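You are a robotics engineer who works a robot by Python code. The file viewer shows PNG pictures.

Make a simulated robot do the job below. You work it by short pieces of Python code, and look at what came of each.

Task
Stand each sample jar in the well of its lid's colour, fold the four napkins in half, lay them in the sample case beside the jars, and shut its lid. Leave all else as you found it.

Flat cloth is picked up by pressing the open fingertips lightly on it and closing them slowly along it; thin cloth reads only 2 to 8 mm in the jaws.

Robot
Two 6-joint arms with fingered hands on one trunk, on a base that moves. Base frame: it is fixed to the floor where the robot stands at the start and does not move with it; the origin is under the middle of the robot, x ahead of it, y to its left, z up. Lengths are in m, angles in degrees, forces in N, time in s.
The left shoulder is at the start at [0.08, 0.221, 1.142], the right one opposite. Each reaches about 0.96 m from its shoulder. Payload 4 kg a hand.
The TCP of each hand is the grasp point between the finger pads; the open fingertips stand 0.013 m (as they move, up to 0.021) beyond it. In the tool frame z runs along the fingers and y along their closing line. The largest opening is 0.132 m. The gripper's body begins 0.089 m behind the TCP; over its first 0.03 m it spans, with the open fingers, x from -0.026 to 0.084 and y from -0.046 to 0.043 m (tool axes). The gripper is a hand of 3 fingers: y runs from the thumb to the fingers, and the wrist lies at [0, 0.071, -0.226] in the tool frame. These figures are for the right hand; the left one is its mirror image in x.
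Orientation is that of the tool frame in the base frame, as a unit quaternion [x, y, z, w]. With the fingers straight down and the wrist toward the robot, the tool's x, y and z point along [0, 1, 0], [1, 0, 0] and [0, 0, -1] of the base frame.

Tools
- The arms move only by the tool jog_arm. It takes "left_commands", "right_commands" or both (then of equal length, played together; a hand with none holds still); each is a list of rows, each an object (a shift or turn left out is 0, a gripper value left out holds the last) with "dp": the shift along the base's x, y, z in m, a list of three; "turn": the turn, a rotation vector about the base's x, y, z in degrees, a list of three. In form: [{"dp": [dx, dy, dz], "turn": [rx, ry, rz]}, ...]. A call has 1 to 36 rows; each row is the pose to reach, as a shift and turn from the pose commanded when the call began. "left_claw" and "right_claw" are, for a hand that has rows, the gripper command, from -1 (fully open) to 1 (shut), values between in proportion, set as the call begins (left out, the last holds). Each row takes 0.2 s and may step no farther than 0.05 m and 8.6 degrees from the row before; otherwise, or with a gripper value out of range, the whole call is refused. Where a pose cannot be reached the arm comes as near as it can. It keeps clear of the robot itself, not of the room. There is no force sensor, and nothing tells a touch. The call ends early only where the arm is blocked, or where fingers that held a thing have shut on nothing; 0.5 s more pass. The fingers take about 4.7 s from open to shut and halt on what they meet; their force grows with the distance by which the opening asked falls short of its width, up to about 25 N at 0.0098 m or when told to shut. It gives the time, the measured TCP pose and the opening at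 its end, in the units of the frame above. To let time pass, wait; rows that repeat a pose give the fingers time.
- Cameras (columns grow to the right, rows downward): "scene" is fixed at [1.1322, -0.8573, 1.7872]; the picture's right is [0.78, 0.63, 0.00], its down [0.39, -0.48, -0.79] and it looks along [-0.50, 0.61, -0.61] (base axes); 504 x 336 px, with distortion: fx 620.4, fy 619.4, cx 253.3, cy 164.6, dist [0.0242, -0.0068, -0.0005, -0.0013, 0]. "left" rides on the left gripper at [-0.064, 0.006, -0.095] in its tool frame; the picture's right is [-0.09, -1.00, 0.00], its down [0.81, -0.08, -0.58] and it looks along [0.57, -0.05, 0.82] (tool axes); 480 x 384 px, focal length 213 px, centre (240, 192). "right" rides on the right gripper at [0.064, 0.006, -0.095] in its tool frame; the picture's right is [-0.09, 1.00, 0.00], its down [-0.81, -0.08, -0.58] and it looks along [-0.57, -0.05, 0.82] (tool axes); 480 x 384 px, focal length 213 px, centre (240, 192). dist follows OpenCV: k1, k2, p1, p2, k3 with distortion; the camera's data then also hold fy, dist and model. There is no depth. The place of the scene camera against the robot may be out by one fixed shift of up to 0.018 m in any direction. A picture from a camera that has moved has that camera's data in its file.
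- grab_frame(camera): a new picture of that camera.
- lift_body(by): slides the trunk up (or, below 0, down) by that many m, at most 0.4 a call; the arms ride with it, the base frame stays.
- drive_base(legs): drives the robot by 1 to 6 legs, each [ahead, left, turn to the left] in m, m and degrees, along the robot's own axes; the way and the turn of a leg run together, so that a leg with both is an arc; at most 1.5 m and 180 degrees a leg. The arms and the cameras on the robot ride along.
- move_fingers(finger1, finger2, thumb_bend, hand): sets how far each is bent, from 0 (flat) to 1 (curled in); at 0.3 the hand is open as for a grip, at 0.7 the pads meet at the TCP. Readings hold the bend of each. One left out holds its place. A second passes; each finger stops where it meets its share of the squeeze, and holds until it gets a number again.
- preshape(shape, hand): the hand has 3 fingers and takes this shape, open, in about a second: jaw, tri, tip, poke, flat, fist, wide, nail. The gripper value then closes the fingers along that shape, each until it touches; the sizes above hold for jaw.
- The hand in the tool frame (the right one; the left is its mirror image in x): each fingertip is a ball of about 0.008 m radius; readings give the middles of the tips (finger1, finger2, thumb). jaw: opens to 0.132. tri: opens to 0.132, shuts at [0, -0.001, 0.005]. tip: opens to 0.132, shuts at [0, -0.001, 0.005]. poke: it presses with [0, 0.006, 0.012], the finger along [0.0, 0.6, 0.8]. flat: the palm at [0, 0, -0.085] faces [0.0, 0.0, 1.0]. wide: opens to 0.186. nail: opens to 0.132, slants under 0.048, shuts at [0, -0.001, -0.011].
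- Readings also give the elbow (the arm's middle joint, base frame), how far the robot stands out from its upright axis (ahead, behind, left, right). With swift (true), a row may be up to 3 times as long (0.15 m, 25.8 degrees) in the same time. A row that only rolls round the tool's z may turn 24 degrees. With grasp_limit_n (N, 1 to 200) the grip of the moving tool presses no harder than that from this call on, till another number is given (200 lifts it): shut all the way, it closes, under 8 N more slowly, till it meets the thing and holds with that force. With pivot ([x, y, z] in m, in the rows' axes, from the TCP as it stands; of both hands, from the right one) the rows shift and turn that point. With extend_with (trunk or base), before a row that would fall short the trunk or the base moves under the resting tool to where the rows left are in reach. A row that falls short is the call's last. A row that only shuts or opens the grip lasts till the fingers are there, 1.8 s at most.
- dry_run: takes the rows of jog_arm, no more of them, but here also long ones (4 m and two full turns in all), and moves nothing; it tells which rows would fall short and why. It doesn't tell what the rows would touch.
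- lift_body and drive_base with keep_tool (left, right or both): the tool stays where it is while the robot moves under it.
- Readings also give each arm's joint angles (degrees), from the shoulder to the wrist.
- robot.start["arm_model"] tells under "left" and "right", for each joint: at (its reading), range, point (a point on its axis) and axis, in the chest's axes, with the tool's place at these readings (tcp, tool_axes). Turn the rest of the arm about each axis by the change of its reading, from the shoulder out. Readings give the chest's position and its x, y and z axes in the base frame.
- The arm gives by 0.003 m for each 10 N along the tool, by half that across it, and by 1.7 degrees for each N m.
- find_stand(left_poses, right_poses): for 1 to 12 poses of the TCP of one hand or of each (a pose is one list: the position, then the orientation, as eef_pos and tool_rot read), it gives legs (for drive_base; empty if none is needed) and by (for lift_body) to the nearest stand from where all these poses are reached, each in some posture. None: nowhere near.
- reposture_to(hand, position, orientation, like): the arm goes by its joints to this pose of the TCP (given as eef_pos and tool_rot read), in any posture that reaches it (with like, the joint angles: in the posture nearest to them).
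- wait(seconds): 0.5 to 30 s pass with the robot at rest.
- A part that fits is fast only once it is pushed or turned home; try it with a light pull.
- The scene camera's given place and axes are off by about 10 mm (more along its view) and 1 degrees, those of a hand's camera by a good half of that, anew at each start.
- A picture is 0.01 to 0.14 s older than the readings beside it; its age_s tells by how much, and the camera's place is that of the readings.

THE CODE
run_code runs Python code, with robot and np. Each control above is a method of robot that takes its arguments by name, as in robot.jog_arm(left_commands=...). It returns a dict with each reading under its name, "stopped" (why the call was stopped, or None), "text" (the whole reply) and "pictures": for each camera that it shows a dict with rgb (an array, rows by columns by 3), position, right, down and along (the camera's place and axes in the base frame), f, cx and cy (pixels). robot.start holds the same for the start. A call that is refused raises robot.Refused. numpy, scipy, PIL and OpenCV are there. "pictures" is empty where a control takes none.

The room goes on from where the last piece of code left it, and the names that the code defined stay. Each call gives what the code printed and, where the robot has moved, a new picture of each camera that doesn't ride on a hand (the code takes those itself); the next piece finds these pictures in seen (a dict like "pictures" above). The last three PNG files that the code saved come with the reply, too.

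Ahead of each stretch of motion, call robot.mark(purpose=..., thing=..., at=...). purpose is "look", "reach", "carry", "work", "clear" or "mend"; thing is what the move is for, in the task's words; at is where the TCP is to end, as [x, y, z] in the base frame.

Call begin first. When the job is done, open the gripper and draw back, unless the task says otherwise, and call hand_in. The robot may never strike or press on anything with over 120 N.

Request:
begin()

```text
The code runs in /workdir/runs/start0.
time_s: 0.0
left_eef_pos: [0.6886, 0.4429, 0.6756]
left_tool_rot: [0.685, 0.685, 0.223, 0.105]
left_grip_width: 0.1318
left_shape: jaw
left_bend: [0.3, 0.3, 0.3]
left_fingertips: [[-0.012, 0.0729, 0.0051], [0.0116, 0.0743, 0.0049], [-0.0003, -0.0755, 0.0042]]
left_joint angles: [17.8, 36.7, 0.0, 67.0, -13.4, -113.1, -18.7]
left_elbow: [0.322, 0.299, 0.864]
right_eef_pos: [0.2741, -0.2012, 1.2569]
right_tool_rot: [0.707, 0.707, 0.0, 0.0]
right_grip_width: 0.1318
right_shape: jaw
right_bend: [0.3, 0.3, 0.3]
right_fingertips: [[0.0117, 0.0738, 0.0042], [-0.0117, 0.0749, 0.0052], [0.0003, -0.0756, 0.0051]]
right_joint angles: [-4.2, 86.9, 0.0, 119.1, -2.9, 114.2, 2.0]
right_elbow: [0.455, -0.194, 1.16]
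trunk travel left (down, up): [-0.394, 0.446]
robot x, y, heading: [-0.0013, 0.0018, -0.4]
stands out: [0.77, 0.29, 0.47, 0.3]
chest position: [0.0038, 0.0007, 1.1416]
chest axes: [[1.0, 0.0, -0.0033], [0.0, 1.0, -0.0006], [0.0033, 0.0006, 1.0]]
at 0 s; pictures: scene
```

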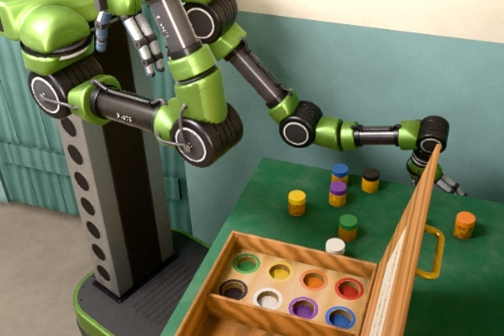

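```python
import numpy as np, cv2, json
from PIL import Image
print(robot.start.keys())
print(robot.start['text'])
print(json.dumps(robot.start['arm_model'],default=lambda o:np.asarray(o).tolist()))
P={}
for c in ['scene','left','right']:
    r=robot.grab_frame(camera=c)
    p=r['pictures'][c]
    P[c]=p
    print(c,{k:(v if k!='rgb' else v.shape) for k,v in p.items()})
    Image.fromarray(p['rgb']).resize((p['rgb'].shape[1]*3,p['rgb'].shape[0]*3),Image.LANCZOS).save(f'{c}0.png')
```

```text
dict_keys(['stopped', 'text', 'time_s', 'left_eef_pos', 'left_tool_rot', 'left_grip_width', 'left_shape', 'left_bend', 'left_fingertips', 'left_joint angles', 'left_elbow', 'right_eef_pos', 'right_tool_rot', 'right_grip_width', 'right_shape', 'right_bend', 'right_fingertips', 'right_joint angles', 'right_elbow', 'trunk travel left (down, up)', 'robot x, y, heading', 'stands out', 'chest position', 'chest axes', 'pictures', 'arm_model'])
time_s: 0.0
left_eef_pos: [0.6886, 0.4429, 0.6756]
left_tool_rot: [0.685, 0.685, 0.223, 0.105]
left_grip_width: 0.1318
left_shape: jaw
left_bend: [0.3, 0.3, 0.3]
left_fingertips: [[-0.012, 0.0729, 0.0051], [0.0116, 0.0743, 0.0049], [-0.0003, -0.0755, 0.0042]]
left_joint angles: [17.8, 36.7, 0.0, 67.0, -13.4, -113.1, -18.7]
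left_elbow: [0.322, 0.299, 0.864]
right_eef_pos: [0.2741, -0.2012, 1.2569]
right_tool_rot: [0.707, 0.707, 0.0, 0.0]
right_grip_width: 0.1318
right_shape: jaw
right_bend: [0.3, 0.3, 0.3]
right_fingertips: [[0.0117, 0.0738, 0.0042], [-0.0117, 0.0749, 0.0052], [0.0003, -0.0756, 0.0051]]
right_joint angles: [-4.2, 86.9, 0.0, 119.1, -2.9, 114.2, 2.0]
right_elbow: [0.455, -0.194, 1.16]
trunk travel left (down, up): [-0.394, 0.446]
robot x, y, heading: [-0.0013, 0.0018, -0.4]
stands out: [0.77, 0.29, 0.47, 0.3]
chest position: [0.0038, 0.0007, 1.1416]
chest axes: [[1.0, 0.0, -0.0033], [0.0, 1.0, -0.0006], [0.0033, 0.0006, 1.0]]
{"left": {"at": [17.78, 36.69, 0.0, 67.04, -13.38, -113.13, -18.69], "range": [[-107.0, 107.0], [-66.0, 124.0], [0.0, 0.0], [2.0, 147.0], [-164.0, 164.0], [-115.0, 115.0], [-172.0, 172.0]], "point": [[0.0759, 0.2201, 0.1041], [0.0762, 0.2201, 0.0005], [0.1405, 0.2407, -0.0895], [0.3195, 0.298, -0.2767], [0.4293, 0.3332, -0.2872], [0.6443, 0.4022, -0.2313], [0.6287, 0.4128, -0.2987]], "axis": [[-0.0033, -0.0006, 1.0], [0.3054, -0.9522, 0.0004], [0.0, 0.0, 0.0], [0.3054, -0.9522, 0.0004], [-0.9243, -0.2965, -0.2405], [0.3501, -0.9095, -0.2242], [0.223, -0.1515, 0.963]], "slides": [false, false, false, false, false, false, false], "tcp": [0.6841, 0.4421, -0.4609], "tool_axes": [[-0.04, 0.9856, 0.1644], [0.8895, -0.0398, 0.4552], [0.4552, 0.1644, -0.8751]]}, "right": {"at": [-4.16, 86.94, 0.0, 119.06, -2.91, 114.23, 1.97], "range": [[-107.0, 107.0], [-66.0, 124.0], [0.0, 0.0], [2.0, 147.0], [-164.0, 164.0], [-115.0, 115.0], [-172.0, 172.0]], "point": [[0.0759, -0.2216, 0.1039], [0.0762, -0.2215, 0.0003], [0.1883, -0.2134, -0.0054], [0.4517, -0.1942, 0.0194], [0.4375, -0.1953, 0.1343], [0.3351, -0.2028, 0.343], [0.2904, -0.2028, 0.2891]], "axis": [[0.0033, 0.0006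, -1.0], [0.0725, -0.9974, -0.0004], [0.0, 0.0, 0.0], [0.0725, -0.9974, -0.0004], [-0.4402, -0.0323, 0.8973], [0.027, -0.9994, -0.0228], [-0.6378, 0.0003, -0.7702]], "slides": [false, false, false, false, false, false, false], "tcp": [0.2658, -0.2027, 0.117], "tool_axes": [[-0.0005, 1.0, 0.0008], [1.0, 0.0005, 0.0065], [0.0065, 0.0008, -1.0]]}}
scene {'position': array([ 1.1322, -0.8573,  1.7872]), 'right': array([0.7764, 0.6303, 0.    ]), 'down': array([ 0.3857, -0.4752, -0.7908]), 'along': array([-0.4984,  0.614 , -0.612 ]), 'f': 620.4, 'cx': 253.3, 'cy': 164.6, 'fy': 619.4, 'dist': array([ 0.0242, -0.0068, -0.0005, -0.0013,  0.    ]), 'model': 'radial', 'age_s': 0.104, 'rgb': (336, 504, 3)}
left {'position': array([0.6534, 0.3646, 0.751 ]), 'right': array([-0.884 , -0.0528, -0.4646]), 'down': array([-0.3597,  0.7117,  0.6034]), 'along': array([ 0.2987,  0.7006, -0.6481]), 'f': 213.3, 'cx': 240.0, 'cy': 192.0, 'age_s': 0.107, 'rgb': (384, 480, 3)}
right {'position': array([ 0.2798, -0.1379,  1.3515]), 'right': array([ 0.9957, -0.0917,  0.002 ]), 'down': array([-0.0762, -0.8145,  0.5752]), 'along': array([-0.0512, -0.5729, -0.8181]), 'f': 213.3, 'cx': 240.0, 'cy': 192.0, 'age_s': 0.12, 'rgb': (384, 480, 3)}
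at 0 s; pictures: scene0.png, left0.png, right0.png
```

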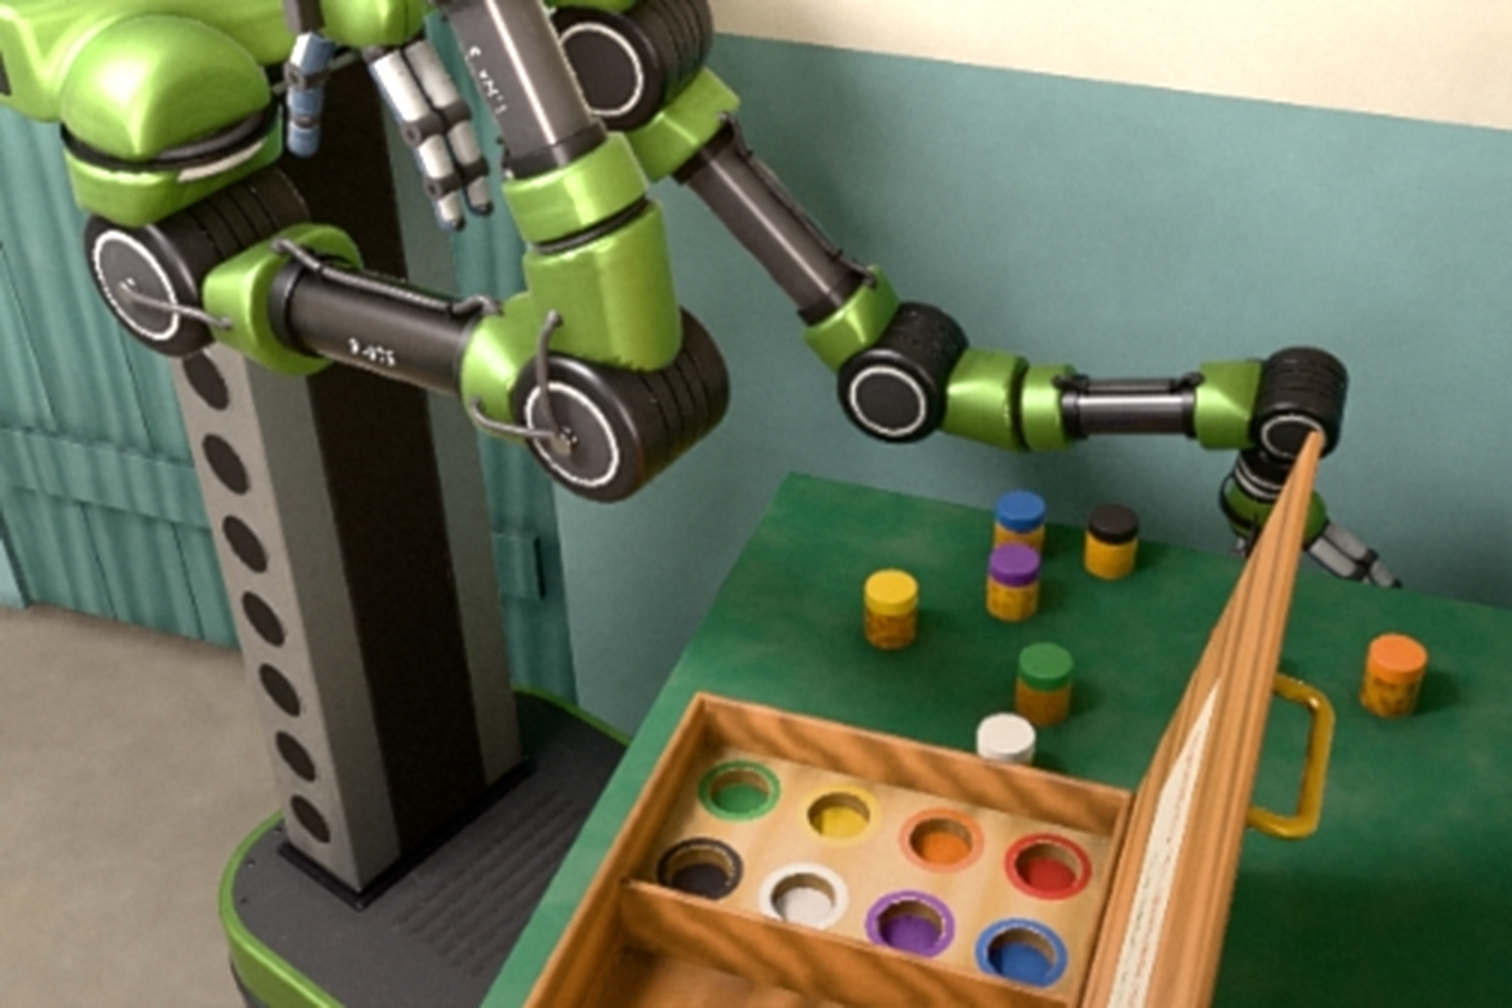

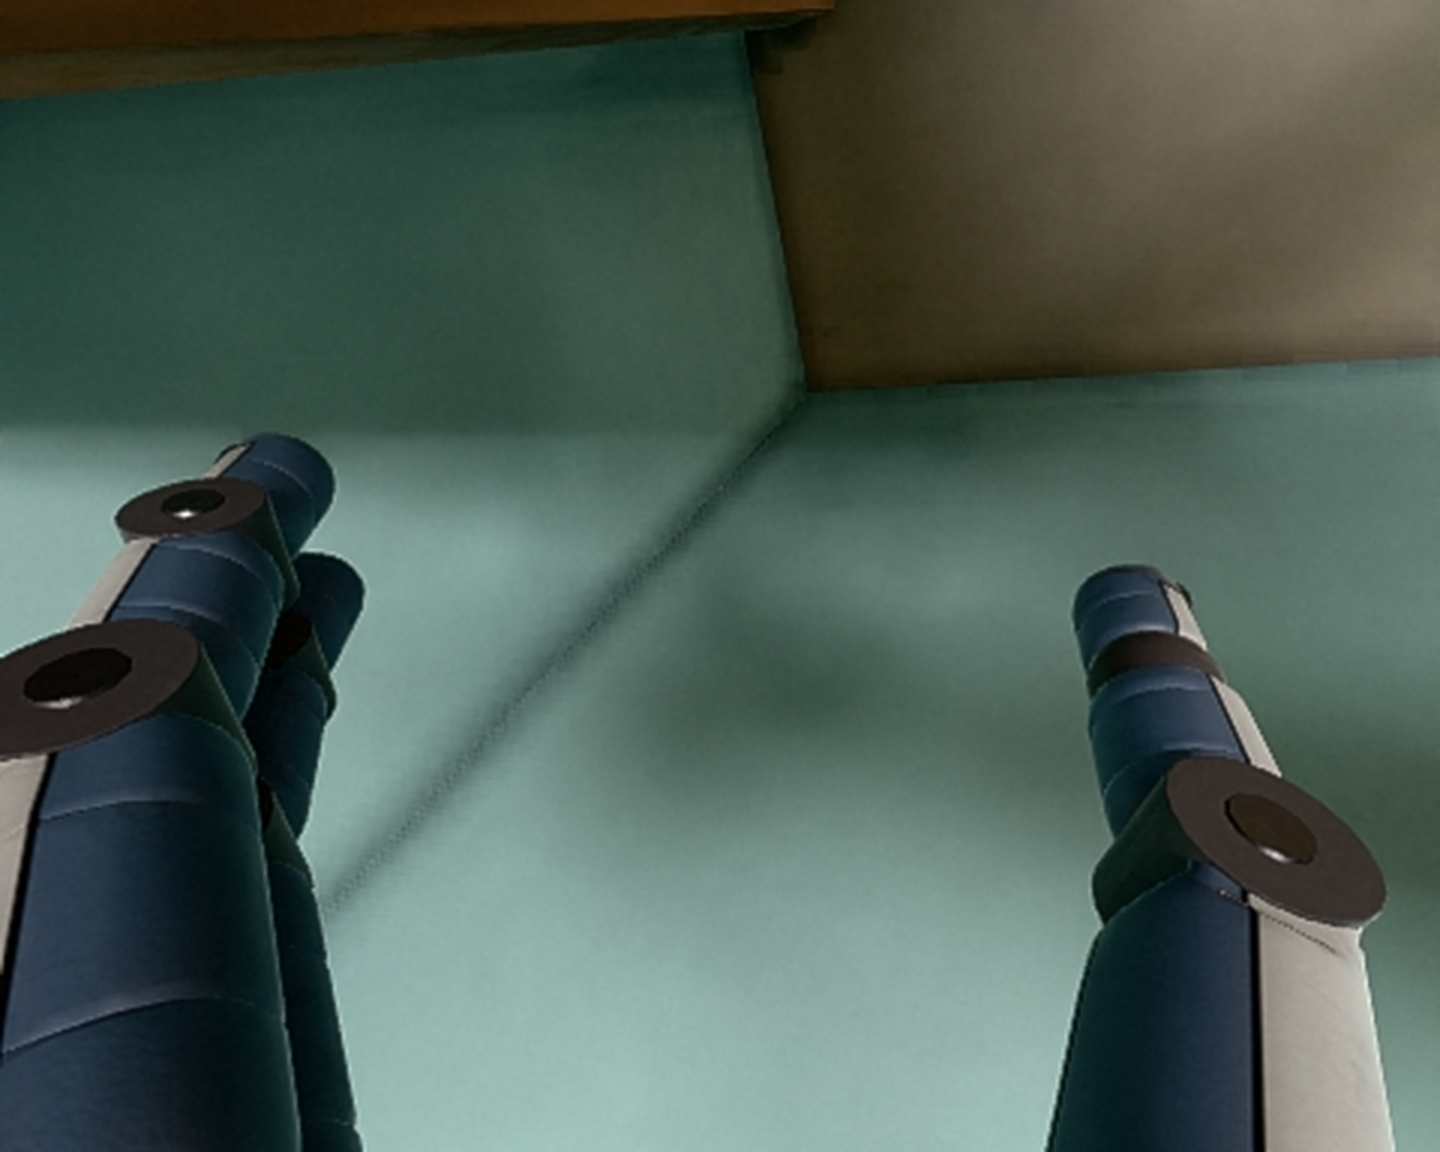

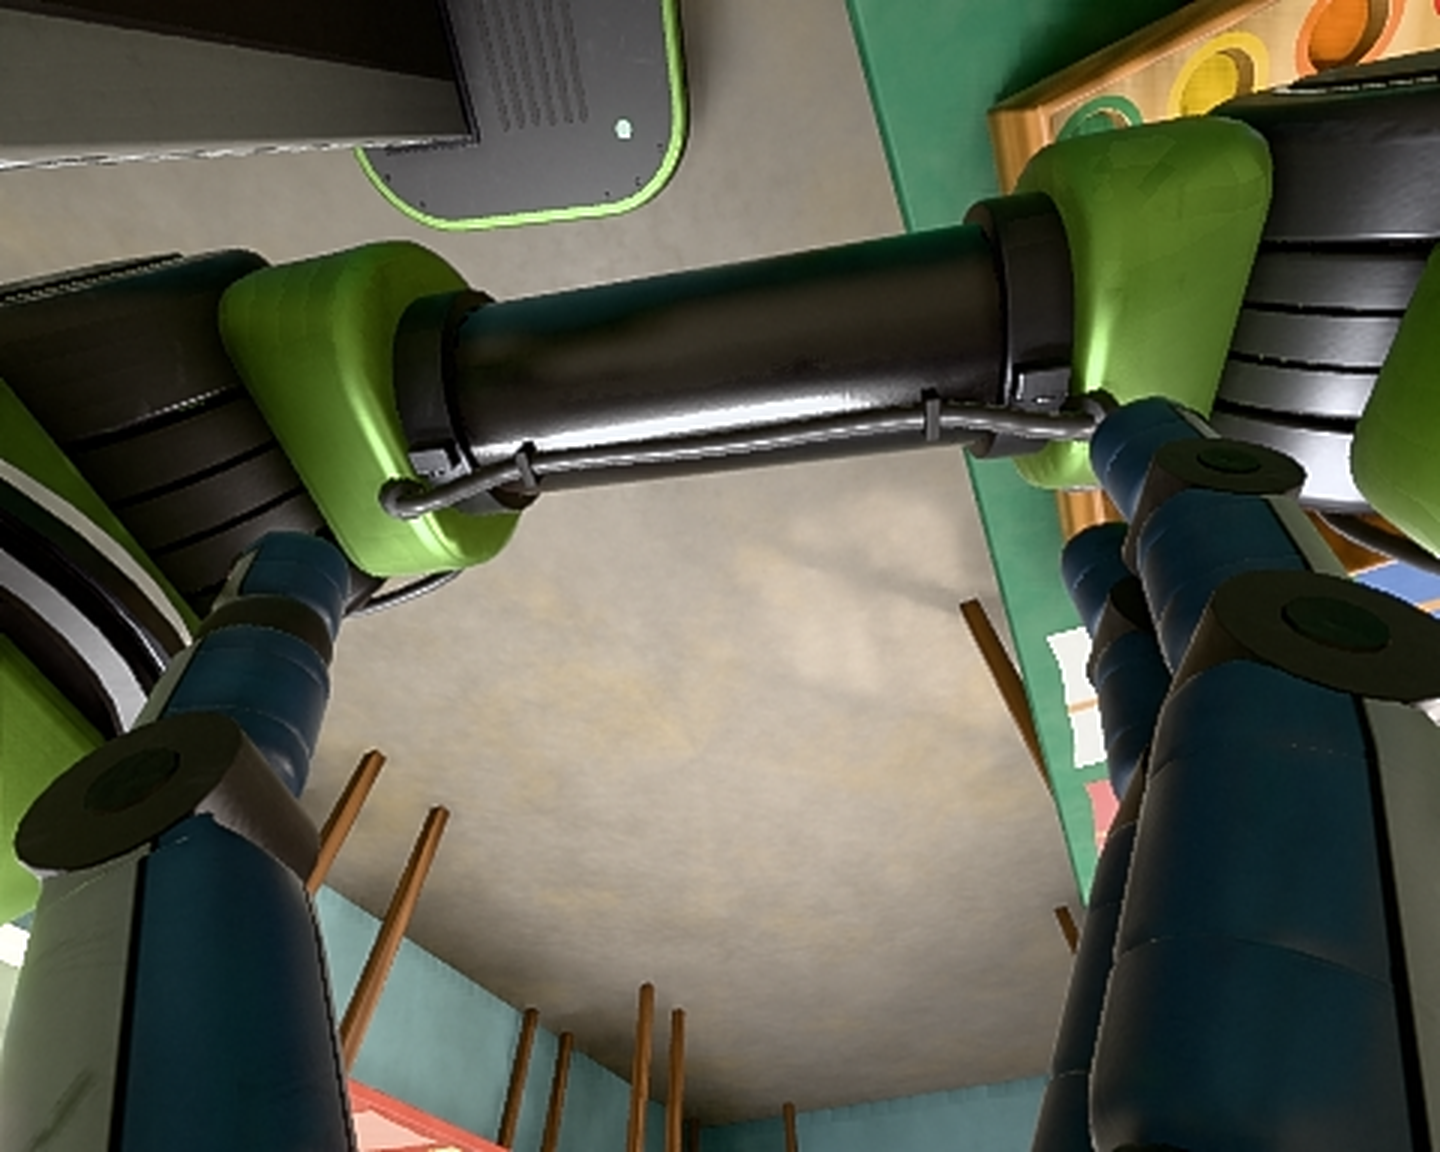

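```python
from scipy.spatial.transform import Rotation as R
def ray(p,u,v):
    f=p['f']; fy=p.get('fy',f)
    if 'dist' in p and p['dist'] is not None:
        K=np.array([[f,0,p['cx']],[0,fy,p['cy']],[0,0,1]])
        xy=cv2.undistortPoints(np.array([[[u,v]]],float),K,np.array(p['dist'],float))[0,0]
    else:
        xy=[(u-p['cx'])/f,(v-p['cy'])/fy]
    d=xy[0]*np.array(p['right'])+xy[1]*np.array(p['down'])+np.array(p['along'])
    return np.array(p['position']),d/np.linalg.norm(d)
def onz(p,u,v,z):
    o,d=ray(p,u,v); return o+d*(z-o[2])/d[2]
def proj(p,X):
    X=np.atleast_2d(X)-np.array(p['position'])
    c=np.stack([X@p['right'],X@p['down'],X@p['along']],1)
    f=p['f']; fy=p.get('fy',f)
    x=c[:,0]/c[:,2]; y=c[:,1]/c[:,2]
    if 'dist' in p and p['dist'] is not None:
        k1,k2,p1,p2,k3=p['dist']; r2=x*x+y*y; g=1+k1*r2+k2*r2**2+k3*r2**3
        x,y=x*g+2*p1*x*y+p2*(r2+2*x*x), y*g+p1*(r2+2*y*y)+2*p2*x*y
    return np.stack([x*f+p['cx'],y*fy+p['cy']],1)
def tri(obs):
    A=np.zeros((3,3));b=np.zeros(3);rs=[]
    for p,u,v in obs:
        o,d=ray(p,u,v);M=np.eye(3)-np.outer(d,d);A+=M;b+=M@o;rs.append((o,M))
    X=np.linalg.solve(A,b)
    return X,[np.linalg.norm(M@(X-o)) for o,M in rs]
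np.set_printoptions(precision=4,suppress=True,linewidth=160)
s=lambda a:(a+0.5)/3-0.5
S=P['scene'];Rr=P['right'];L=P['left']
for n,a,b in [('green',(738,790),(1102,135)),('yellow',(840,813),(1217,78)),('orange',(942,841),(1347,20)),('corner',(699,693),(990,111))]:
    print(n,tri([(S,s(a[0]),s(a[1])),(Rr,s(b[0]),s(b[1]))]))
for z in [0.70,0.72,0.74,0.76,0.78,0.8]:
    print(z,onz(S,s(790),s(472),z),onz(S,s(480),s(1005),z),onz(S,s(1510),s(607),z),'|',onz(Rr,s(848),s(0),z),onz(Rr,s(1082),s(900),z),'|',onz(L,s(0),s(55),z),onz(L,s(833),s(8),z))
```

```text
green (array([ 0.5436, -0.1634,  0.8179]), [np.float64(0.0038454968160396433), np.float64(0.0038454968160396693)])
yellow (array([ 0.6125, -0.1374,  0.8181]), [np.float64(0.005349188099295578), np.float64(0.005349188099295763)])
orange (array([ 0.6833, -0.115 ,  0.8196]), [np.float64(0.005146777581971297), np.float64(0.0051467775819711925)])
corner (array([ 0.4662, -0.133 ,  0.838 ]), [np.float64(0.01617086930178168), np.float64(0.016170869301781646)])
0.7 [0.2459 0.2793 0.7   ] [ 0.4637 -0.3469  0.7   ] [0.863  0.5246 0.7   ] | [ 0.3847 -0.068   0.7   ] [ 0.8638 -1.4193  0.7   ] | [0.7847 0.3794 0.7   ] [0.6721 0.367  0.7   ]
0.72 [0.2622 0.2584 0.72  ] [ 0.476  -0.3563  0.72  ] [0.868  0.4991 0.72  ] | [ 0.3815 -0.0702  0.72  ] [ 0.8459 -1.3799  0.72  ] | [0.7332 0.3736 0.72  ] [0.6648 0.366  0.72  ]
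0.74 [0.2785 0.2375 0.74  ] [ 0.4883 -0.3657  0.74  ] [0.8729 0.4737 0.74  ] | [ 0.3782 -0.0723  0.74  ] [ 0.8279 -1.3406  0.74  ] | [0.6817 0.3678 0.74  ] [0.6574 0.3651 0.74  ]
0.76 [0.2948 0.2166 0.76  ] [ 0.5006 -0.3751  0.76  ] [0.8779 0.4483 0.76  ] | [ 0.375  -0.0745  0.76  ] [ 0.81   -1.3012  0.76  ] | [0.6302 0.362  0.76  ] [0.6501 0.3642 0.76  ]
0.78 [0.3111 0.1957 0.78  ] [ 0.5129 -0.3845  0.78  ] [0.8828 0.4229 0.78  ] | [ 0.3718 -0.0766  0.78  ] [ 0.7921 -1.2619  0.78  ] | [0.5787 0.3562 0.78  ] [0.6428 0.3633 0.78  ]
0.8 [0.3274 0.1748 0.8   ] [ 0.5252 -0.3939  0.8   ] [0.8878 0.3975 0.8   ] | [ 0.3686 -0.0787  0.8   ] [ 0.7742 -1.2226  0.8   ] | [0.5272 0.3503 0.8   ] [0.6354 0.3623 0.8   ]
at 0 s; pictures: none, as the robot has not moved
```

```python
for n,a in dict(blue=(1020,505),black=(1113,519),purple=(1015,559),yellow=(891,586),green=(1046,660),white=(1006,731),orange=(1397,651)).items():
    print(n,onz(S,s(a[0]),s(a[1]),0.82))
for n,a in dict(w1=(1047,632),w2=(1075,765),r1=(1088,783),b1=(1350,575),b2=(1410,562),p=(1430,705),edge=(1082,900)).items():
    print(n,onz(Rr,s(a[0]),s(a[1]),0.76))
print('floor pts right cam')
for n,a in dict(leg=(968,603),leg2=(1060,910),basefront=(688,100),baseside=(450,230),baserear=(358,150),l1=(372,755),l2=(440,810),corner=(690,1125),wall1=(325,885),wall2=(1045,1078)).items():
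    print(n,onz(Rr,s(a[0]),s(a[1]),0.0 if not n.startswith('base') else 0.15))
print('floor left cam')
for n,a in dict(leg=(833,8),corner=(805,390),w1=(745,35),w2=(1440,357)).items():
    print(n,onz(L,s(a[0]),s(a[1]),0.0))
# fingertips in scene
st=robot.start
for h in ['left','right']:
    Rm=R.from_quat(st[h+'_tool_rot']).as_matrix()
    X=np.array(st[h+'_eef_pos'])+np.array(st[h+'_fingertips'])@Rm.T
    print(h,X,proj(S,X)*3+1)
    print('in own cam',proj(P[h],X)*3+1)
def crop(p,box,k,name):
    im=Image.fromarray(p['rgb']).crop(box); im=im.resize((im.width*k,im.height*k),Image.BICUBIC); im.save(name)
crop(S,(200,140,504,336),5,'a.png')
crop(Rr,(320,170,480,330),8,'b.png')
```

```text
blue [0.523  0.2398 0.82  ]
black [0.5937 0.2727 0.82  ]
purple [0.5587 0.1769 0.82  ]
yellow [0.5003 0.086  0.82  ]
green [0.6429 0.0901 0.82  ]
white [0.661  0.0069 0.82  ]
orange [0.8456 0.2679 0.82  ]
w1 [ 0.6262 -0.6693  0.76  ]
w2 [ 0.7154 -0.9256  0.76  ]
r1 [ 0.7435 -0.969   0.76  ]
b1 [ 0.9507 -0.6155  0.76  ]
b2 [ 1.0091 -0.6033  0.76  ]
p [ 1.1548 -0.8447  0.76  ]
edge [ 0.81   -1.3012  0.76  ]
floor pts right cam
leg [ 0.8416 -1.2297  0.    ]
leg2 [ 1.4197 -2.8668  0.    ]
basefront [ 0.2357 -0.1003  0.15  ]
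baseside [-0.1787 -0.2361  0.15  ]
baserear [-0.2847 -0.1153  0.15  ]
l1 [-0.982  -1.6745  0.    ]
l2 [-0.8647 -1.9765  0.    ]
corner [-0.4038 -5.3927  0.    ]
wall1 [-1.4743 -2.4005  0.    ]
wall2 [ 1.7291 -4.7702  0.    ]
floor left cam
leg [0.9286 0.3993 0.    ]
corner [0.8975 0.7766 0.    ]
w1 [1.0174 0.4257 0.    ]
w2 [0.3422 0.5808 0.    ]
left [[0.7564 0.4291 0.702 ]
 [0.7567 0.4523 0.7066]
 [0.6231 0.4462 0.6379]] [[1350.1422  610.3412]
 [1362.8475  593.1366]
 [1212.6352  593.2406]]
in own cam [[ 295.168   453.6792]
 [ 323.0558  568.7689]
 [1116.1965  580.8439]]
right [[ 0.3479 -0.1895  1.2527]
 [ 0.349  -0.2129  1.2517]
 [ 0.1985 -0.2009  1.2518]] [[449.9233 169.318 ]
 [422.6332 185.7334]
 [274.6856 107.0369]]
in own cam [[1154.0197  457.3394]
 [1120.4674  568.5937]
 [ 325.0793  577.8463]]
at 0 s; pictures: a.png, b.png
```

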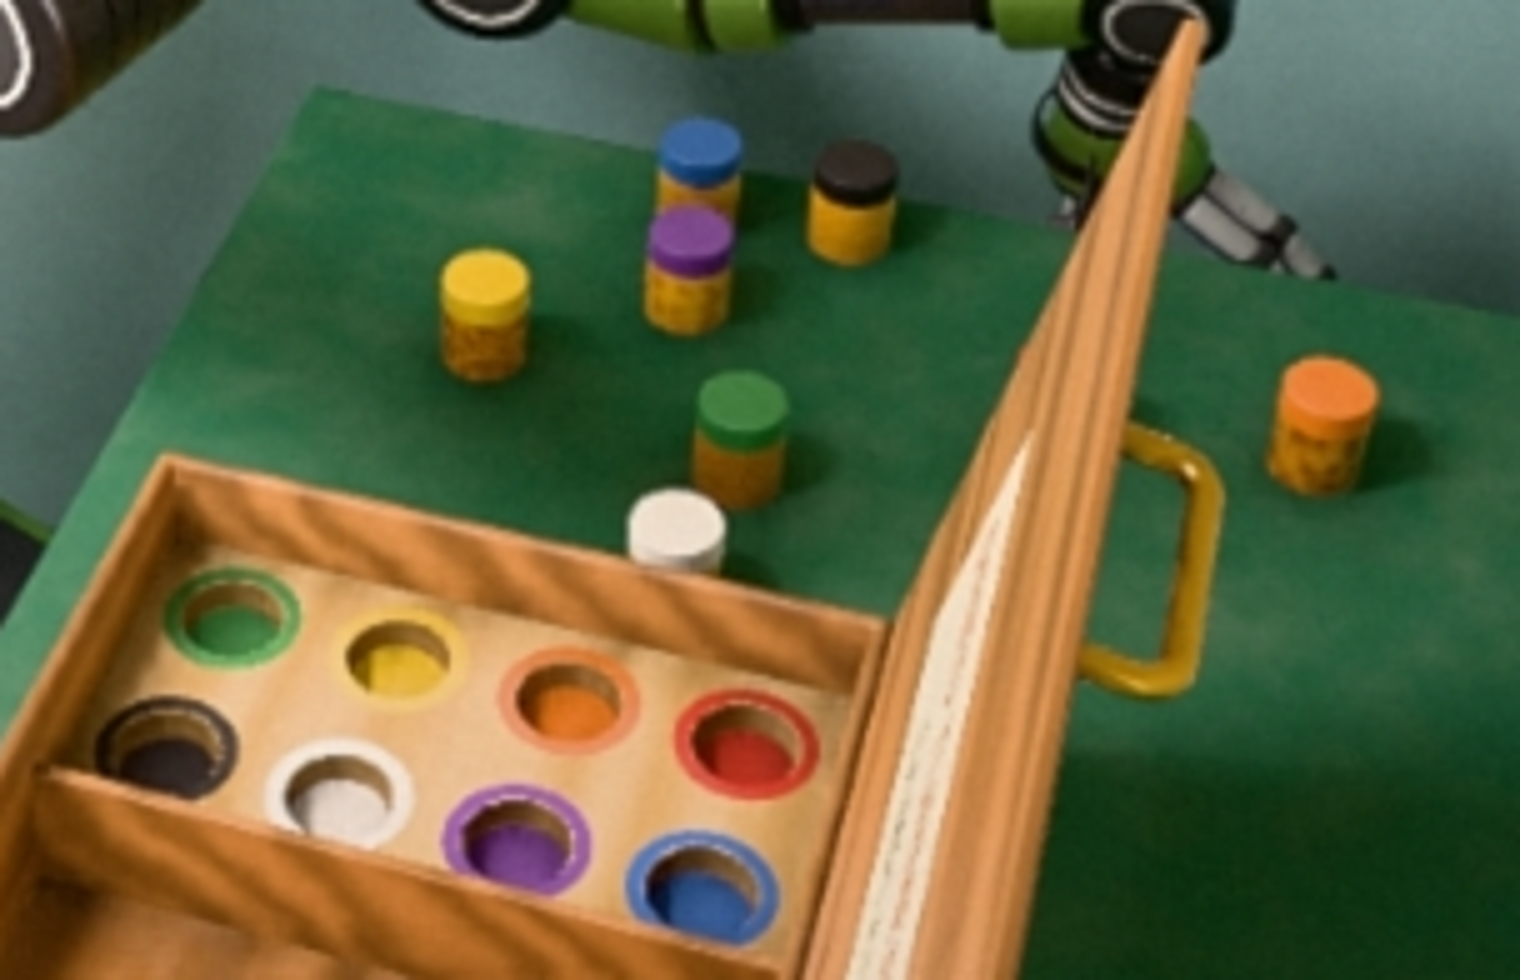

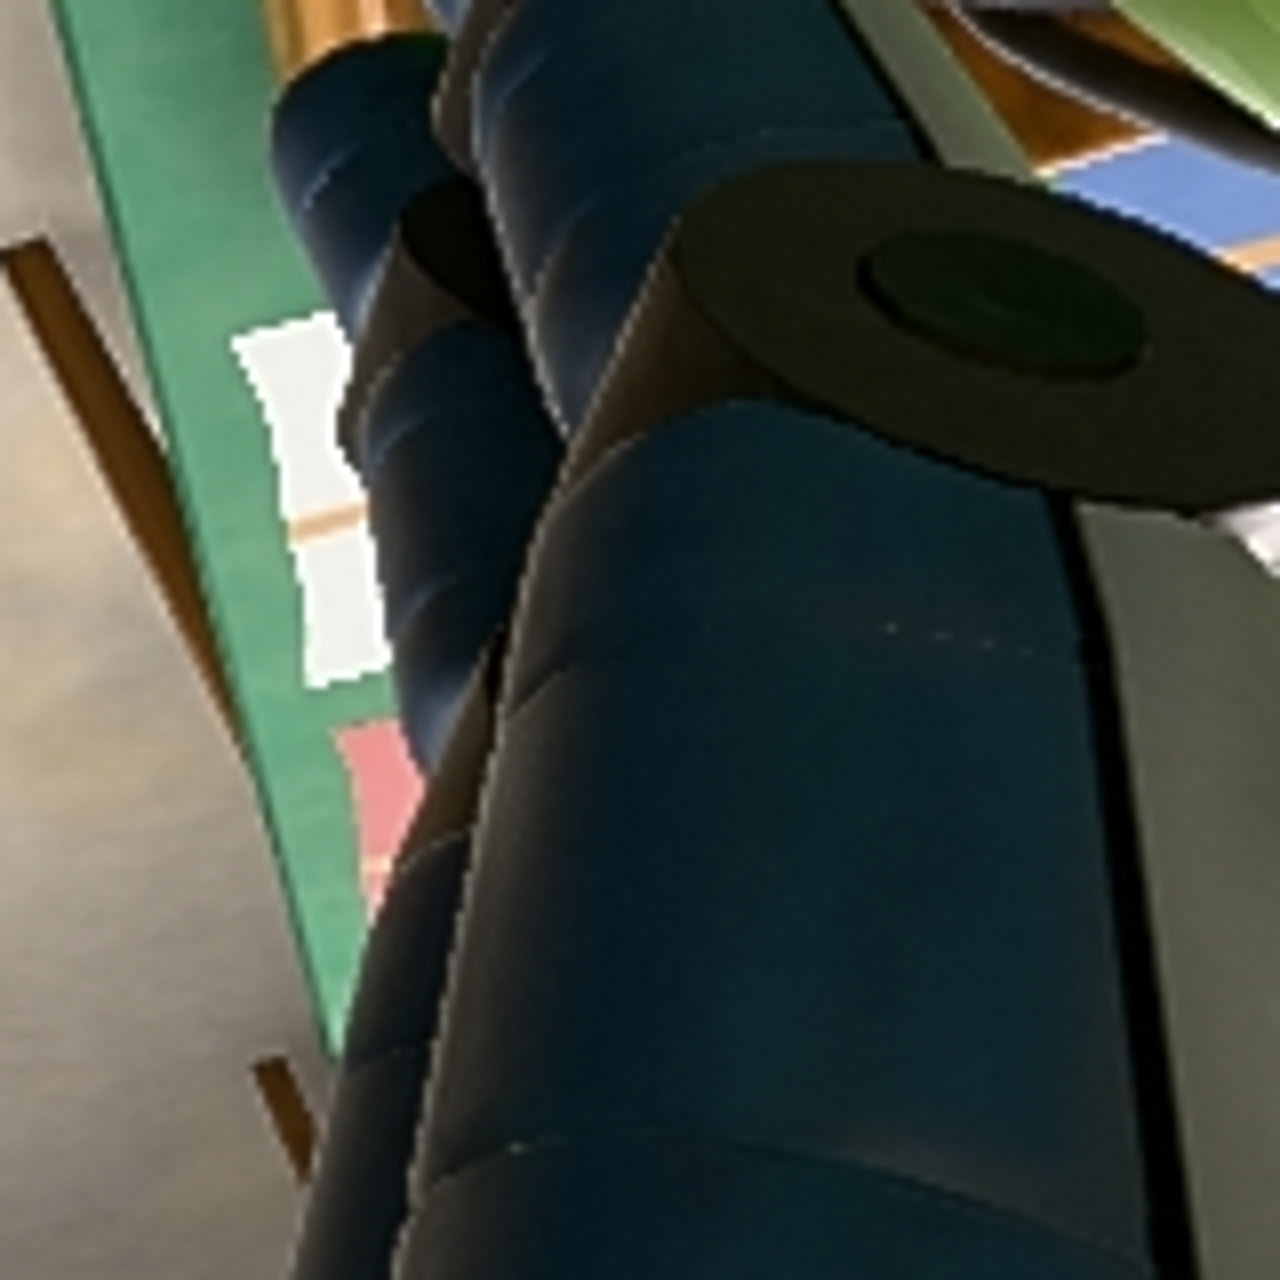

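```python
from scipy.optimize import least_squares
AM=robot.start['arm_model']
def rodr(a,t):
    K=np.array([[0,-a[2],a[1]],[a[2],0,-a[0]],[-a[1],a[0],0]]);return np.eye(3)+np.sin(t)*K+(1-np.cos(t))*K@K
MOD={}
for h in ['left','right']:
    m=AM[h]; ax=np.array(m['axis'],float); n=np.linalg.norm(ax,axis=1); ax[n>0]/=n[n>0,None]
    T=np.array(m['tool_axes'],float).T; U,_,Vt=np.linalg.svd(T)
    MOD[h]=dict(at=np.array(m['at']),rng=np.array(m['range']),pt=np.array(m['point']),ax=ax,tcp=np.array(m['tcp']),T=U@Vt)
IDX=[0,1,3,4,5,6]
def fk(h,q):
    m=MOD[h];Rm=np.eye(3);t=np.zeros(3);pts=[]
    for i in range(7):
        pts.append(Rm@m['pt'][i]+t)
        if i==2: continue
        Ri=rodr(m['ax'][i],np.radians(q[i]-m['at'][i]))
        t=Rm@(m['pt'][i]-Ri@m['pt'][i])+t; Rm=Rm@Ri
    return Rm@m['tcp']+t,Rm@m['T'],np.array(pts)
def ik(h,p,Rt,q0):
    m=MOD[h]
    def full(x):
        q=np.zeros(7);q[IDX]=x;return q
    def res(x):
        a,b,_=fk(h,full(x));return np.r_[a-p,0.2*R.from_matrix(b@Rt.T).as_rotvec()]
    lo,hi=m['rng'][IDX,0],m['rng'][IDX,1]
    r=least_squares(res,np.clip(np.array(q0,float)[IDX],lo+1e-3,hi-1e-3),bounds=(lo,hi),x_scale=50,max_nfev=60)
    return full(r.x),np.linalg.norm(r.fun)
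def margin(h,q):
    m=MOD[h];return np.min(np.minimum(q-m['rng'][:,0],m['rng'][:,1]-q)[IDX])
def Rdown(yaw,lean=0,side=0):
    # tool y points along azimuth yaw (deg), z down; lean: about tool x (tips toward +y for lean>0)
    c,s_=np.cos(np.radians(yaw)),np.sin(np.radians(yaw))
    y=np.array([c,s_,0]);z=np.array([0,0,-1.]);x=np.cross(y,z)
    return np.stack([x,y,z],1)@R.from_euler('x',-lean,degrees=True).as_matrix()@R.from_euler('y',side,degrees=True).as_matrix()
print(fk('left',MOD['left']['at'])[:2], R.from_quat(st['left_tool_rot']).as_matrix())
J=dict(blue=(0.574,0.047),black=(0.651,0.053),yellow=(0.5,-0.09),white=(0.624,-0.22),orange=(0.886,-0.037),wg=(0.455,-0.34),wk=(0.455,-0.42),wr=(0.68,-0.34),wb=(0.68,-0.42))
for (u0,v0,zc) in [(0.12,-0.3,1.30)]:
  for yaw in [-150,-120,-90,-60,0,60,90,120]:
    print('yaw',yaw)
    for n,(u,v) in J.items():
        q,e=ik('left',np.array([u-u0,v-v0,0.83-zc]),Rdown(yaw),[0,40,0,50,0,-80,-yaw*0.9 if False else 0])
        best=(q,e)
        if e>1e-3:
            for sd in [[0,40,0,50,40,-80,90],[0,40,0,50,-40,-80,-90],[0,40,0,50,40,-80,-120],[0,40,0,50,-40,-80,120]]:
                q,e=ik('left',np.array([u-u0,v-v0,0.83-zc]),Rdown(yaw),sd)
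                if e<best[1]:best=(q,e)
                if e<1e-3:break
        q,e=best
        print('  ',n,np.round(q),round(e,3),'elbow',np.round(fk('left',q)[2][3]+[u0,v0,zc],2))
```

```text
(array([ 0.6841,  0.4421, -0.4609]), array([[-0.04  ,  0.8895,  0.4552],
       [ 0.9856, -0.0398,  0.1644],
       [ 0.1644,  0.4552, -0.8751]])) [[-0.0387  0.8923  0.4497]
 [ 0.9861 -0.0387  0.1618]
 [ 0.1618  0.4497 -0.8784]]
yaw -150
   blue [  16.   -4.    0.  123.   -9.  -80. -168.] 0.0 elbow [ 0.21 -0.08  0.92]
   black [  14.    7.    0.  110.  -10.  -79. -165.] 0.0 elbow [ 0.28 -0.06  0.93]
   yellow [ -11.  -17.    0.  135.  -25.  -86. -145.] 0.0 elbow [ 0.12 -0.07  0.93]
   white [ -26.    7.    0.  110.  -32.  -92. -133.] 0.0 elbow [ 0.27 -0.12  0.93]
   orange [   1.   43.    0.   54.  -21.  -62. -147.] 0.0 elbow [ 0.48 -0.08  1.05]
   wg [ -56.   -0.    0.  119.  -43. -109. -112.] 0.0 elbow [ 0.22 -0.11  0.93]
   wk [ -62.   10.    0.  107.  -43. -111. -106.] 0.0 elbow [ 0.24 -0.17  0.94]
   wr [ -35.   23.    0.   88.  -36.  -91. -122.] 0.0 elbow [ 0.35 -0.18  0.97]
   wb [ -42.   31.    0.   75.  -37.  -91. -114.] 0.0 elbow [ 0.37 -0.23  1.  ]
yaw -120
   blue [  11.   -1.    0.  120.  -29.  -90. -138.] 0.0 elbow [ 0.23 -0.07  0.92]
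   black [  10.   10.    0.  106.  -30.  -88. -136.] 0.0 elbow [ 0.3  -0.06  0.94]
   yellow [ -15.  -12.    0.  131.  -39. -103. -120.] 0.0 elbow [ 0.16 -0.07  0.93]
   white [ -27.   12.    0.  103.  -42. -108. -109.] 0.0 elbow [ 0.3  -0.13  0.94]
   orange [  -2.   50.    0.   41.  -36.  -73. -113.] 0.0 elbow [ 0.51 -0.09  1.09]
   wg [-54.  -1.   0. 117. 137. 115.  91.] 0.041 elbow [ 0.22 -0.1   0.92]
   wk [-60.   8.   0. 105. 139. 115.  97.] 0.049 elbow [ 0.24 -0.16  0.93]
   wr [ -36.   29.    0.   79.  -42. -107.  -97.] 0.0 elbow [ 0.37 -0.2   0.99]
   wb [ -42.   37.    0.   64.  -41. -106.  -88.] 0.0 elbow [ 0.39 -0.25  1.03]
yaw -90
   blue [   8.    4.    0.  114.  -41. -106. -115.] 0.0 elbow [ 0.26 -0.07  0.93]
   black [   8.   15.    0.  100.  -41. -104. -112.] 0.0 elbow [ 0.33 -0.06  0.95]
   yellow [ -14.  -10.    0.  127.  -44. -115.  -98.] 0.019 elbow [ 0.17 -0.07  0.92]
   white [-26.  13.   0. 100. 138. 115.  94.] 0.036 elbow [ 0.3  -0.13  0.94]
   orange [ -2.  64.   0.  12. -41. -80. -79.] 0.008 elbow [ 0.55 -0.09  1.17]
   wg [-49.  -6.   0. 119. 149. 115. 119.] 0.094 elbow [ 0.19 -0.08  0.92]
   wk [-56.   3.   0. 107. 151. 115. 127.] 0.103 elbow [ 0.23 -0.13  0.93]
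   wr [-34.  33.   0.  69. 142. 115. 108.] 0.03 elbow [ 0.39 -0.21  1.01]
   wb [-40.  48.   0.  42. 147. 115. 121.] 0.016 elbow [ 0.43 -0.28  1.08]
yaw -60
   blue [  10.    5.    0.  111.  -44. -115.  -92.] 0.03 elbow [ 0.26 -0.07  0.93]
   black [   9.   17.    0.   94.  -43. -115.  -89.] 0.022 elbow [ 0.34 -0.06  0.95]
   yellow [  -8.  -15.    0.  128.  -36. -115.  -73.] 0.072 elbow [ 0.14 -0.07  0.93]
   white [ -22.    8.    0.  102.  -32. -115.  -58.] 0.093 elbow [ 0.28 -0.11  0.94]
   orange [ -1.  65.   0.  12. -33. -93. -55.] 0.029 elbow [ 0.55 -0.09  1.18]
   wg [ -46.  -11.    0.  121.  -12. -115.  -22.] 0.127 elbow [ 0.17 -0.05  0.93]
   wk [ -53.   -1.    0.  110.   -6. -115.  -11.] 0.13 elbow [ 0.22 -0.1   0.92]
   wr [ -32.   67.    0.    2.  -19. -113.  -29.] 0.039 elbow [ 0.5  -0.27  1.19]
   wb [ -38.   68.    0.    2.  -15. -110.  -22.] 0.012 elbow [ 0.48 -0.3   1.2 ]
yaw 0
   blue [  18.   -5.    0.  115.  -15. -115.  -28.] 0.125 elbow [ 0.2  -0.08  0.92]
   black [  15.   63.    0.    2.  -10. -115.  -17.] 0.089 elbow [0.54 0.01 1.17]
   yellow [  -2.  -23.    0.  131.    2. -115.    3.] 0.125 elbow [ 0.09 -0.08  0.94]
   white [ -17.    4.    0.  104.   16. -115.   28.] 0.123 elbow [ 0.26 -0.1   0.93]
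   orange [   3.   66.    0.   12.   -2. -107.   -3.] 0.051 elbow [ 0.55 -0.06  1.18]
   wg [ -41.   -6.    0.  119.   32. -115.   61.] 0.093 elbow [ 0.19 -0.08  0.92]
   wk [ -48.    6.    0.  106.   37. -115.   70.] 0.076 elbow [ 0.25 -0.14  0.93]
   wr [ -25.   67.    0.    2.   17. -114.   26.] 0.038 elbow [ 0.52 -0.23  1.19]
   wb [ -32.   62.    0.   15.   22. -115.   34.] 0.017 elbow [ 0.49 -0.26  1.16]
yaw 60
   blue [  22.   -2.    0.  113.   31. -115.   57.] 0.098 elbow [ 0.22 -0.07  0.92]
   black [  20.   14.    0.   95.   33. -115.   60.] 0.086 elbow [ 0.31 -0.04  0.95]
   yellow [   5.  -14.    0.  128.   37. -115.   76.] 0.066 elbow [ 0.14 -0.08  0.93]
   white [ -10.   13.    0.  100.   44. -115.   91.] 0.023 elbow [ 0.32 -0.1   0.94]
   orange [  8.  65.   0.  12.  31. -96.  50.] 0.034 elbow [ 0.55 -0.03  1.18]
   wg [ -34.   -0.    0.  119.   43. -109.  112.] 0.0 elbow [ 0.23 -0.1   0.93]
   wk [ -44.    7.    0.  110.   40. -102.  118.] 0.0 elbow [ 0.26 -0.14  0.93]
   wr [ -21.   29.    0.   77.   42. -109.   94.] 0.0 elbow [ 0.4  -0.16  0.99]
   wb [ -28.   35.    0.   68.   41. -101.   97.] 0.0 elbow [ 0.41 -0.2   1.02]
yaw 90
   blue [  27.    4.    0.  111. -138.  115.  -94.] 0.044 elbow [ 0.25 -0.05  0.93]
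   black [  24.   17.    0.   94. -137.  115.  -93.] 0.027 elbow [ 0.33 -0.02  0.95]
   yellow [  11.   -9.    0.  127.   45. -115.  101.] 0.012 elbow [ 0.18 -0.08  0.92]
   white [  -9.   11.    0.  105.   41. -104.  114.] 0.0 elbow [ 0.3  -0.1   0.94]
   orange [  9.  64.   0.  12.  40. -83.  73.] 0.013 elbow [ 0.55 -0.02  1.17]
   wg [-36.  -5.   0. 124.  31. -92. 135.] 0.0 elbow [ 0.2  -0.08  0.92]
   wk [-46.   2.   0. 116.  27. -87. 142.] 0.0 elbow [ 0.23 -0.12  0.93]
   wr [-21.  24.   0.  87.  37. -93. 119.] 0.0 elbow [ 0.37 -0.15  0.97]
   wb [-29.  29.   0.  78.  34. -86. 123.] 0.0 elbow [ 0.38 -0.18  0.99]
yaw 120
   blue [  29.    5.    0.  113.   43. -110.  109.] 0.0 elbow [ 0.26 -0.05  0.93]
   black [  25.   15.    0.   99.   42. -105.  110.] 0.0 elbow [ 0.32 -0.02  0.95]
   yellow [  11.  -13.    0.  131.   38. -100.  122.] 0.0 elbow [ 0.15 -0.09  0.93]
   white [-11.   6.   0. 111.  29. -89. 138.] 0.0 elbow [ 0.27 -0.1   0.93]
   orange [  9.  53.   0.  35.  38. -75. 105.] 0.0 elbow [ 0.51 -0.03  1.1 ]
   wg [-42.  -9.   0. 127.  12. -80. 164.] 0.0 elbow [ 0.18 -0.07  0.92]
   wk [-51.   0.   0. 118.   6. -79. 172.] 0.001 elbow [ 0.22 -0.11  0.93]
   wr [-24.  19.   0.  93.  23. -79. 146.] 0.0 elbow [ 0.34 -0.14  0.96]
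   wb [-32.  25.   0.  85.  18. -74. 153.] 0.0 elbow [ 0.36 -0.18  0.98]
at 0 s; pictures: none, as the robot has not moved
```

```python
crop(S,(80,0,180,90),12,'a.png')
def corr(p,rv=(0,0,0),dt=(0,0,0)):
    q=dict(p);Rm=R.from_rotvec(rv).as_matrix()
    for k in ['right','down','along']: q[k]=Rm@np.array(p[k])
    q['position']=np.array(p['position'])+dt
    return q
Rm=R.from_quat(st['right_tool_rot']).as_matrix()
tips=np.array(st['right_eef_pos'])+np.array(st['right_fingertips'])@Rm.T
obs=np.array([[481,203],[451,217],[303,143]]);obs=s(obs)
pairs=[((738,790),(1102,135)),((840,813),(1217,78)),((942,841),(1347,20))]
def res(x):
    S2=corr(S,x[:3],x[3:6]);R2=corr(Rr,x[6:9])
    r=list((proj(S2,tips)-obs).ravel()/1.0)
    for a,b in pairs: r.append(tri([(S2,s(a[0]),s(a[1])),(R2,s(b[0]),s(b[1]))])[1][0]/0.002)
    return np.r_[r,x[:3]/0.01,x[3:6]/0.012,x[6:9]/0.006]
x=least_squares(res,np.zeros(9)).x;print(np.degrees(x[:3]),x[3:6],np.degrees(x[6:9]))
S2=corr(S,x[:3],x[3:6]);R2=corr(Rr,x[6:9])
for a,b in pairs: print(tri([(S2,s(a[0]),s(a[1])),(R2,s(b[0]),s(b[1]))]))
TH=19.5
def uv(X,th=None):
    th=np.radians(TH if th is None else th);X=np.array(X,float)
    return np.array([X[0]*np.cos(th)+X[1]*np.sin(th),-X[0]*np.sin(th)+X[1]*np.cos(th),X[2]])
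def xy(U,th=None):
    return uv(U,-(TH if th is None else th))
for z in [0.72,0.74,0.76,0.78,0.8]:
    print(z,uv(onz(S2,s(790),s(472),z)),uv(onz(S2,s(480),s(1005),z)),uv(onz(S2,s(1510),s(607),z)),'|',uv(onz(R2,s(848),s(0),z)),uv(onz(R2,s(1082),s(900),z)))
print('left cam',uv(L['position']),'tcp',uv(st['left_eef_pos']))
```

```text
[0.1392 0.7083 0.1355] [-0.0094 -0.0041  0.0072] [-0.0076 -0.0099  0.0261]
(array([ 0.528 , -0.1666,  0.842 ]), [np.float64(0.001982131531224941), np.float64(0.001982131531224922)])
(array([ 0.5952, -0.1409,  0.8408]), [np.float64(0.0005706237316101245), np.float64(0.0005706237316101043)])
(array([ 0.6646, -0.1188,  0.8408]), [np.float64(0.00129404624333082), np.float64(0.0012940462433307957)])
0.72 [0.2995 0.1876 0.72  ] [ 0.2991 -0.4788  0.72  ] [0.9623 0.2053 0.72  ] | [ 0.3362 -0.1935  0.72  ] [ 0.3375 -1.5838  0.72  ]
0.74 [0.3083 0.162  0.74  ] [ 0.3079 -0.492   0.74  ] [0.9588 0.1794 0.74  ] | [ 0.3325 -0.1945  0.74  ] [ 0.3337 -1.5407  0.74  ]
0.76 [0.317  0.1365 0.76  ] [ 0.3167 -0.5052  0.76  ] [0.9552 0.1535 0.76  ] | [ 0.3287 -0.1954  0.76  ] [ 0.3299 -1.4976  0.76  ]
0.78 [0.3258 0.1109 0.78  ] [ 0.3255 -0.5183  0.78  ] [0.9516 0.1276 0.78  ] | [ 0.325  -0.1964  0.78  ] [ 0.3261 -1.4545  0.78  ]
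0.8 [0.3346 0.0853 0.8   ] [ 0.3342 -0.5315  0.8   ] [0.9481 0.1016 0.8   ] | [ 0.3212 -0.1973  0.8   ] [ 0.3223 -1.4114  0.8   ]
left cam [0.7376 0.1256 0.751 ] tcp [0.7969 0.1876 0.6756]
at 0 s; pictures: a.png
```

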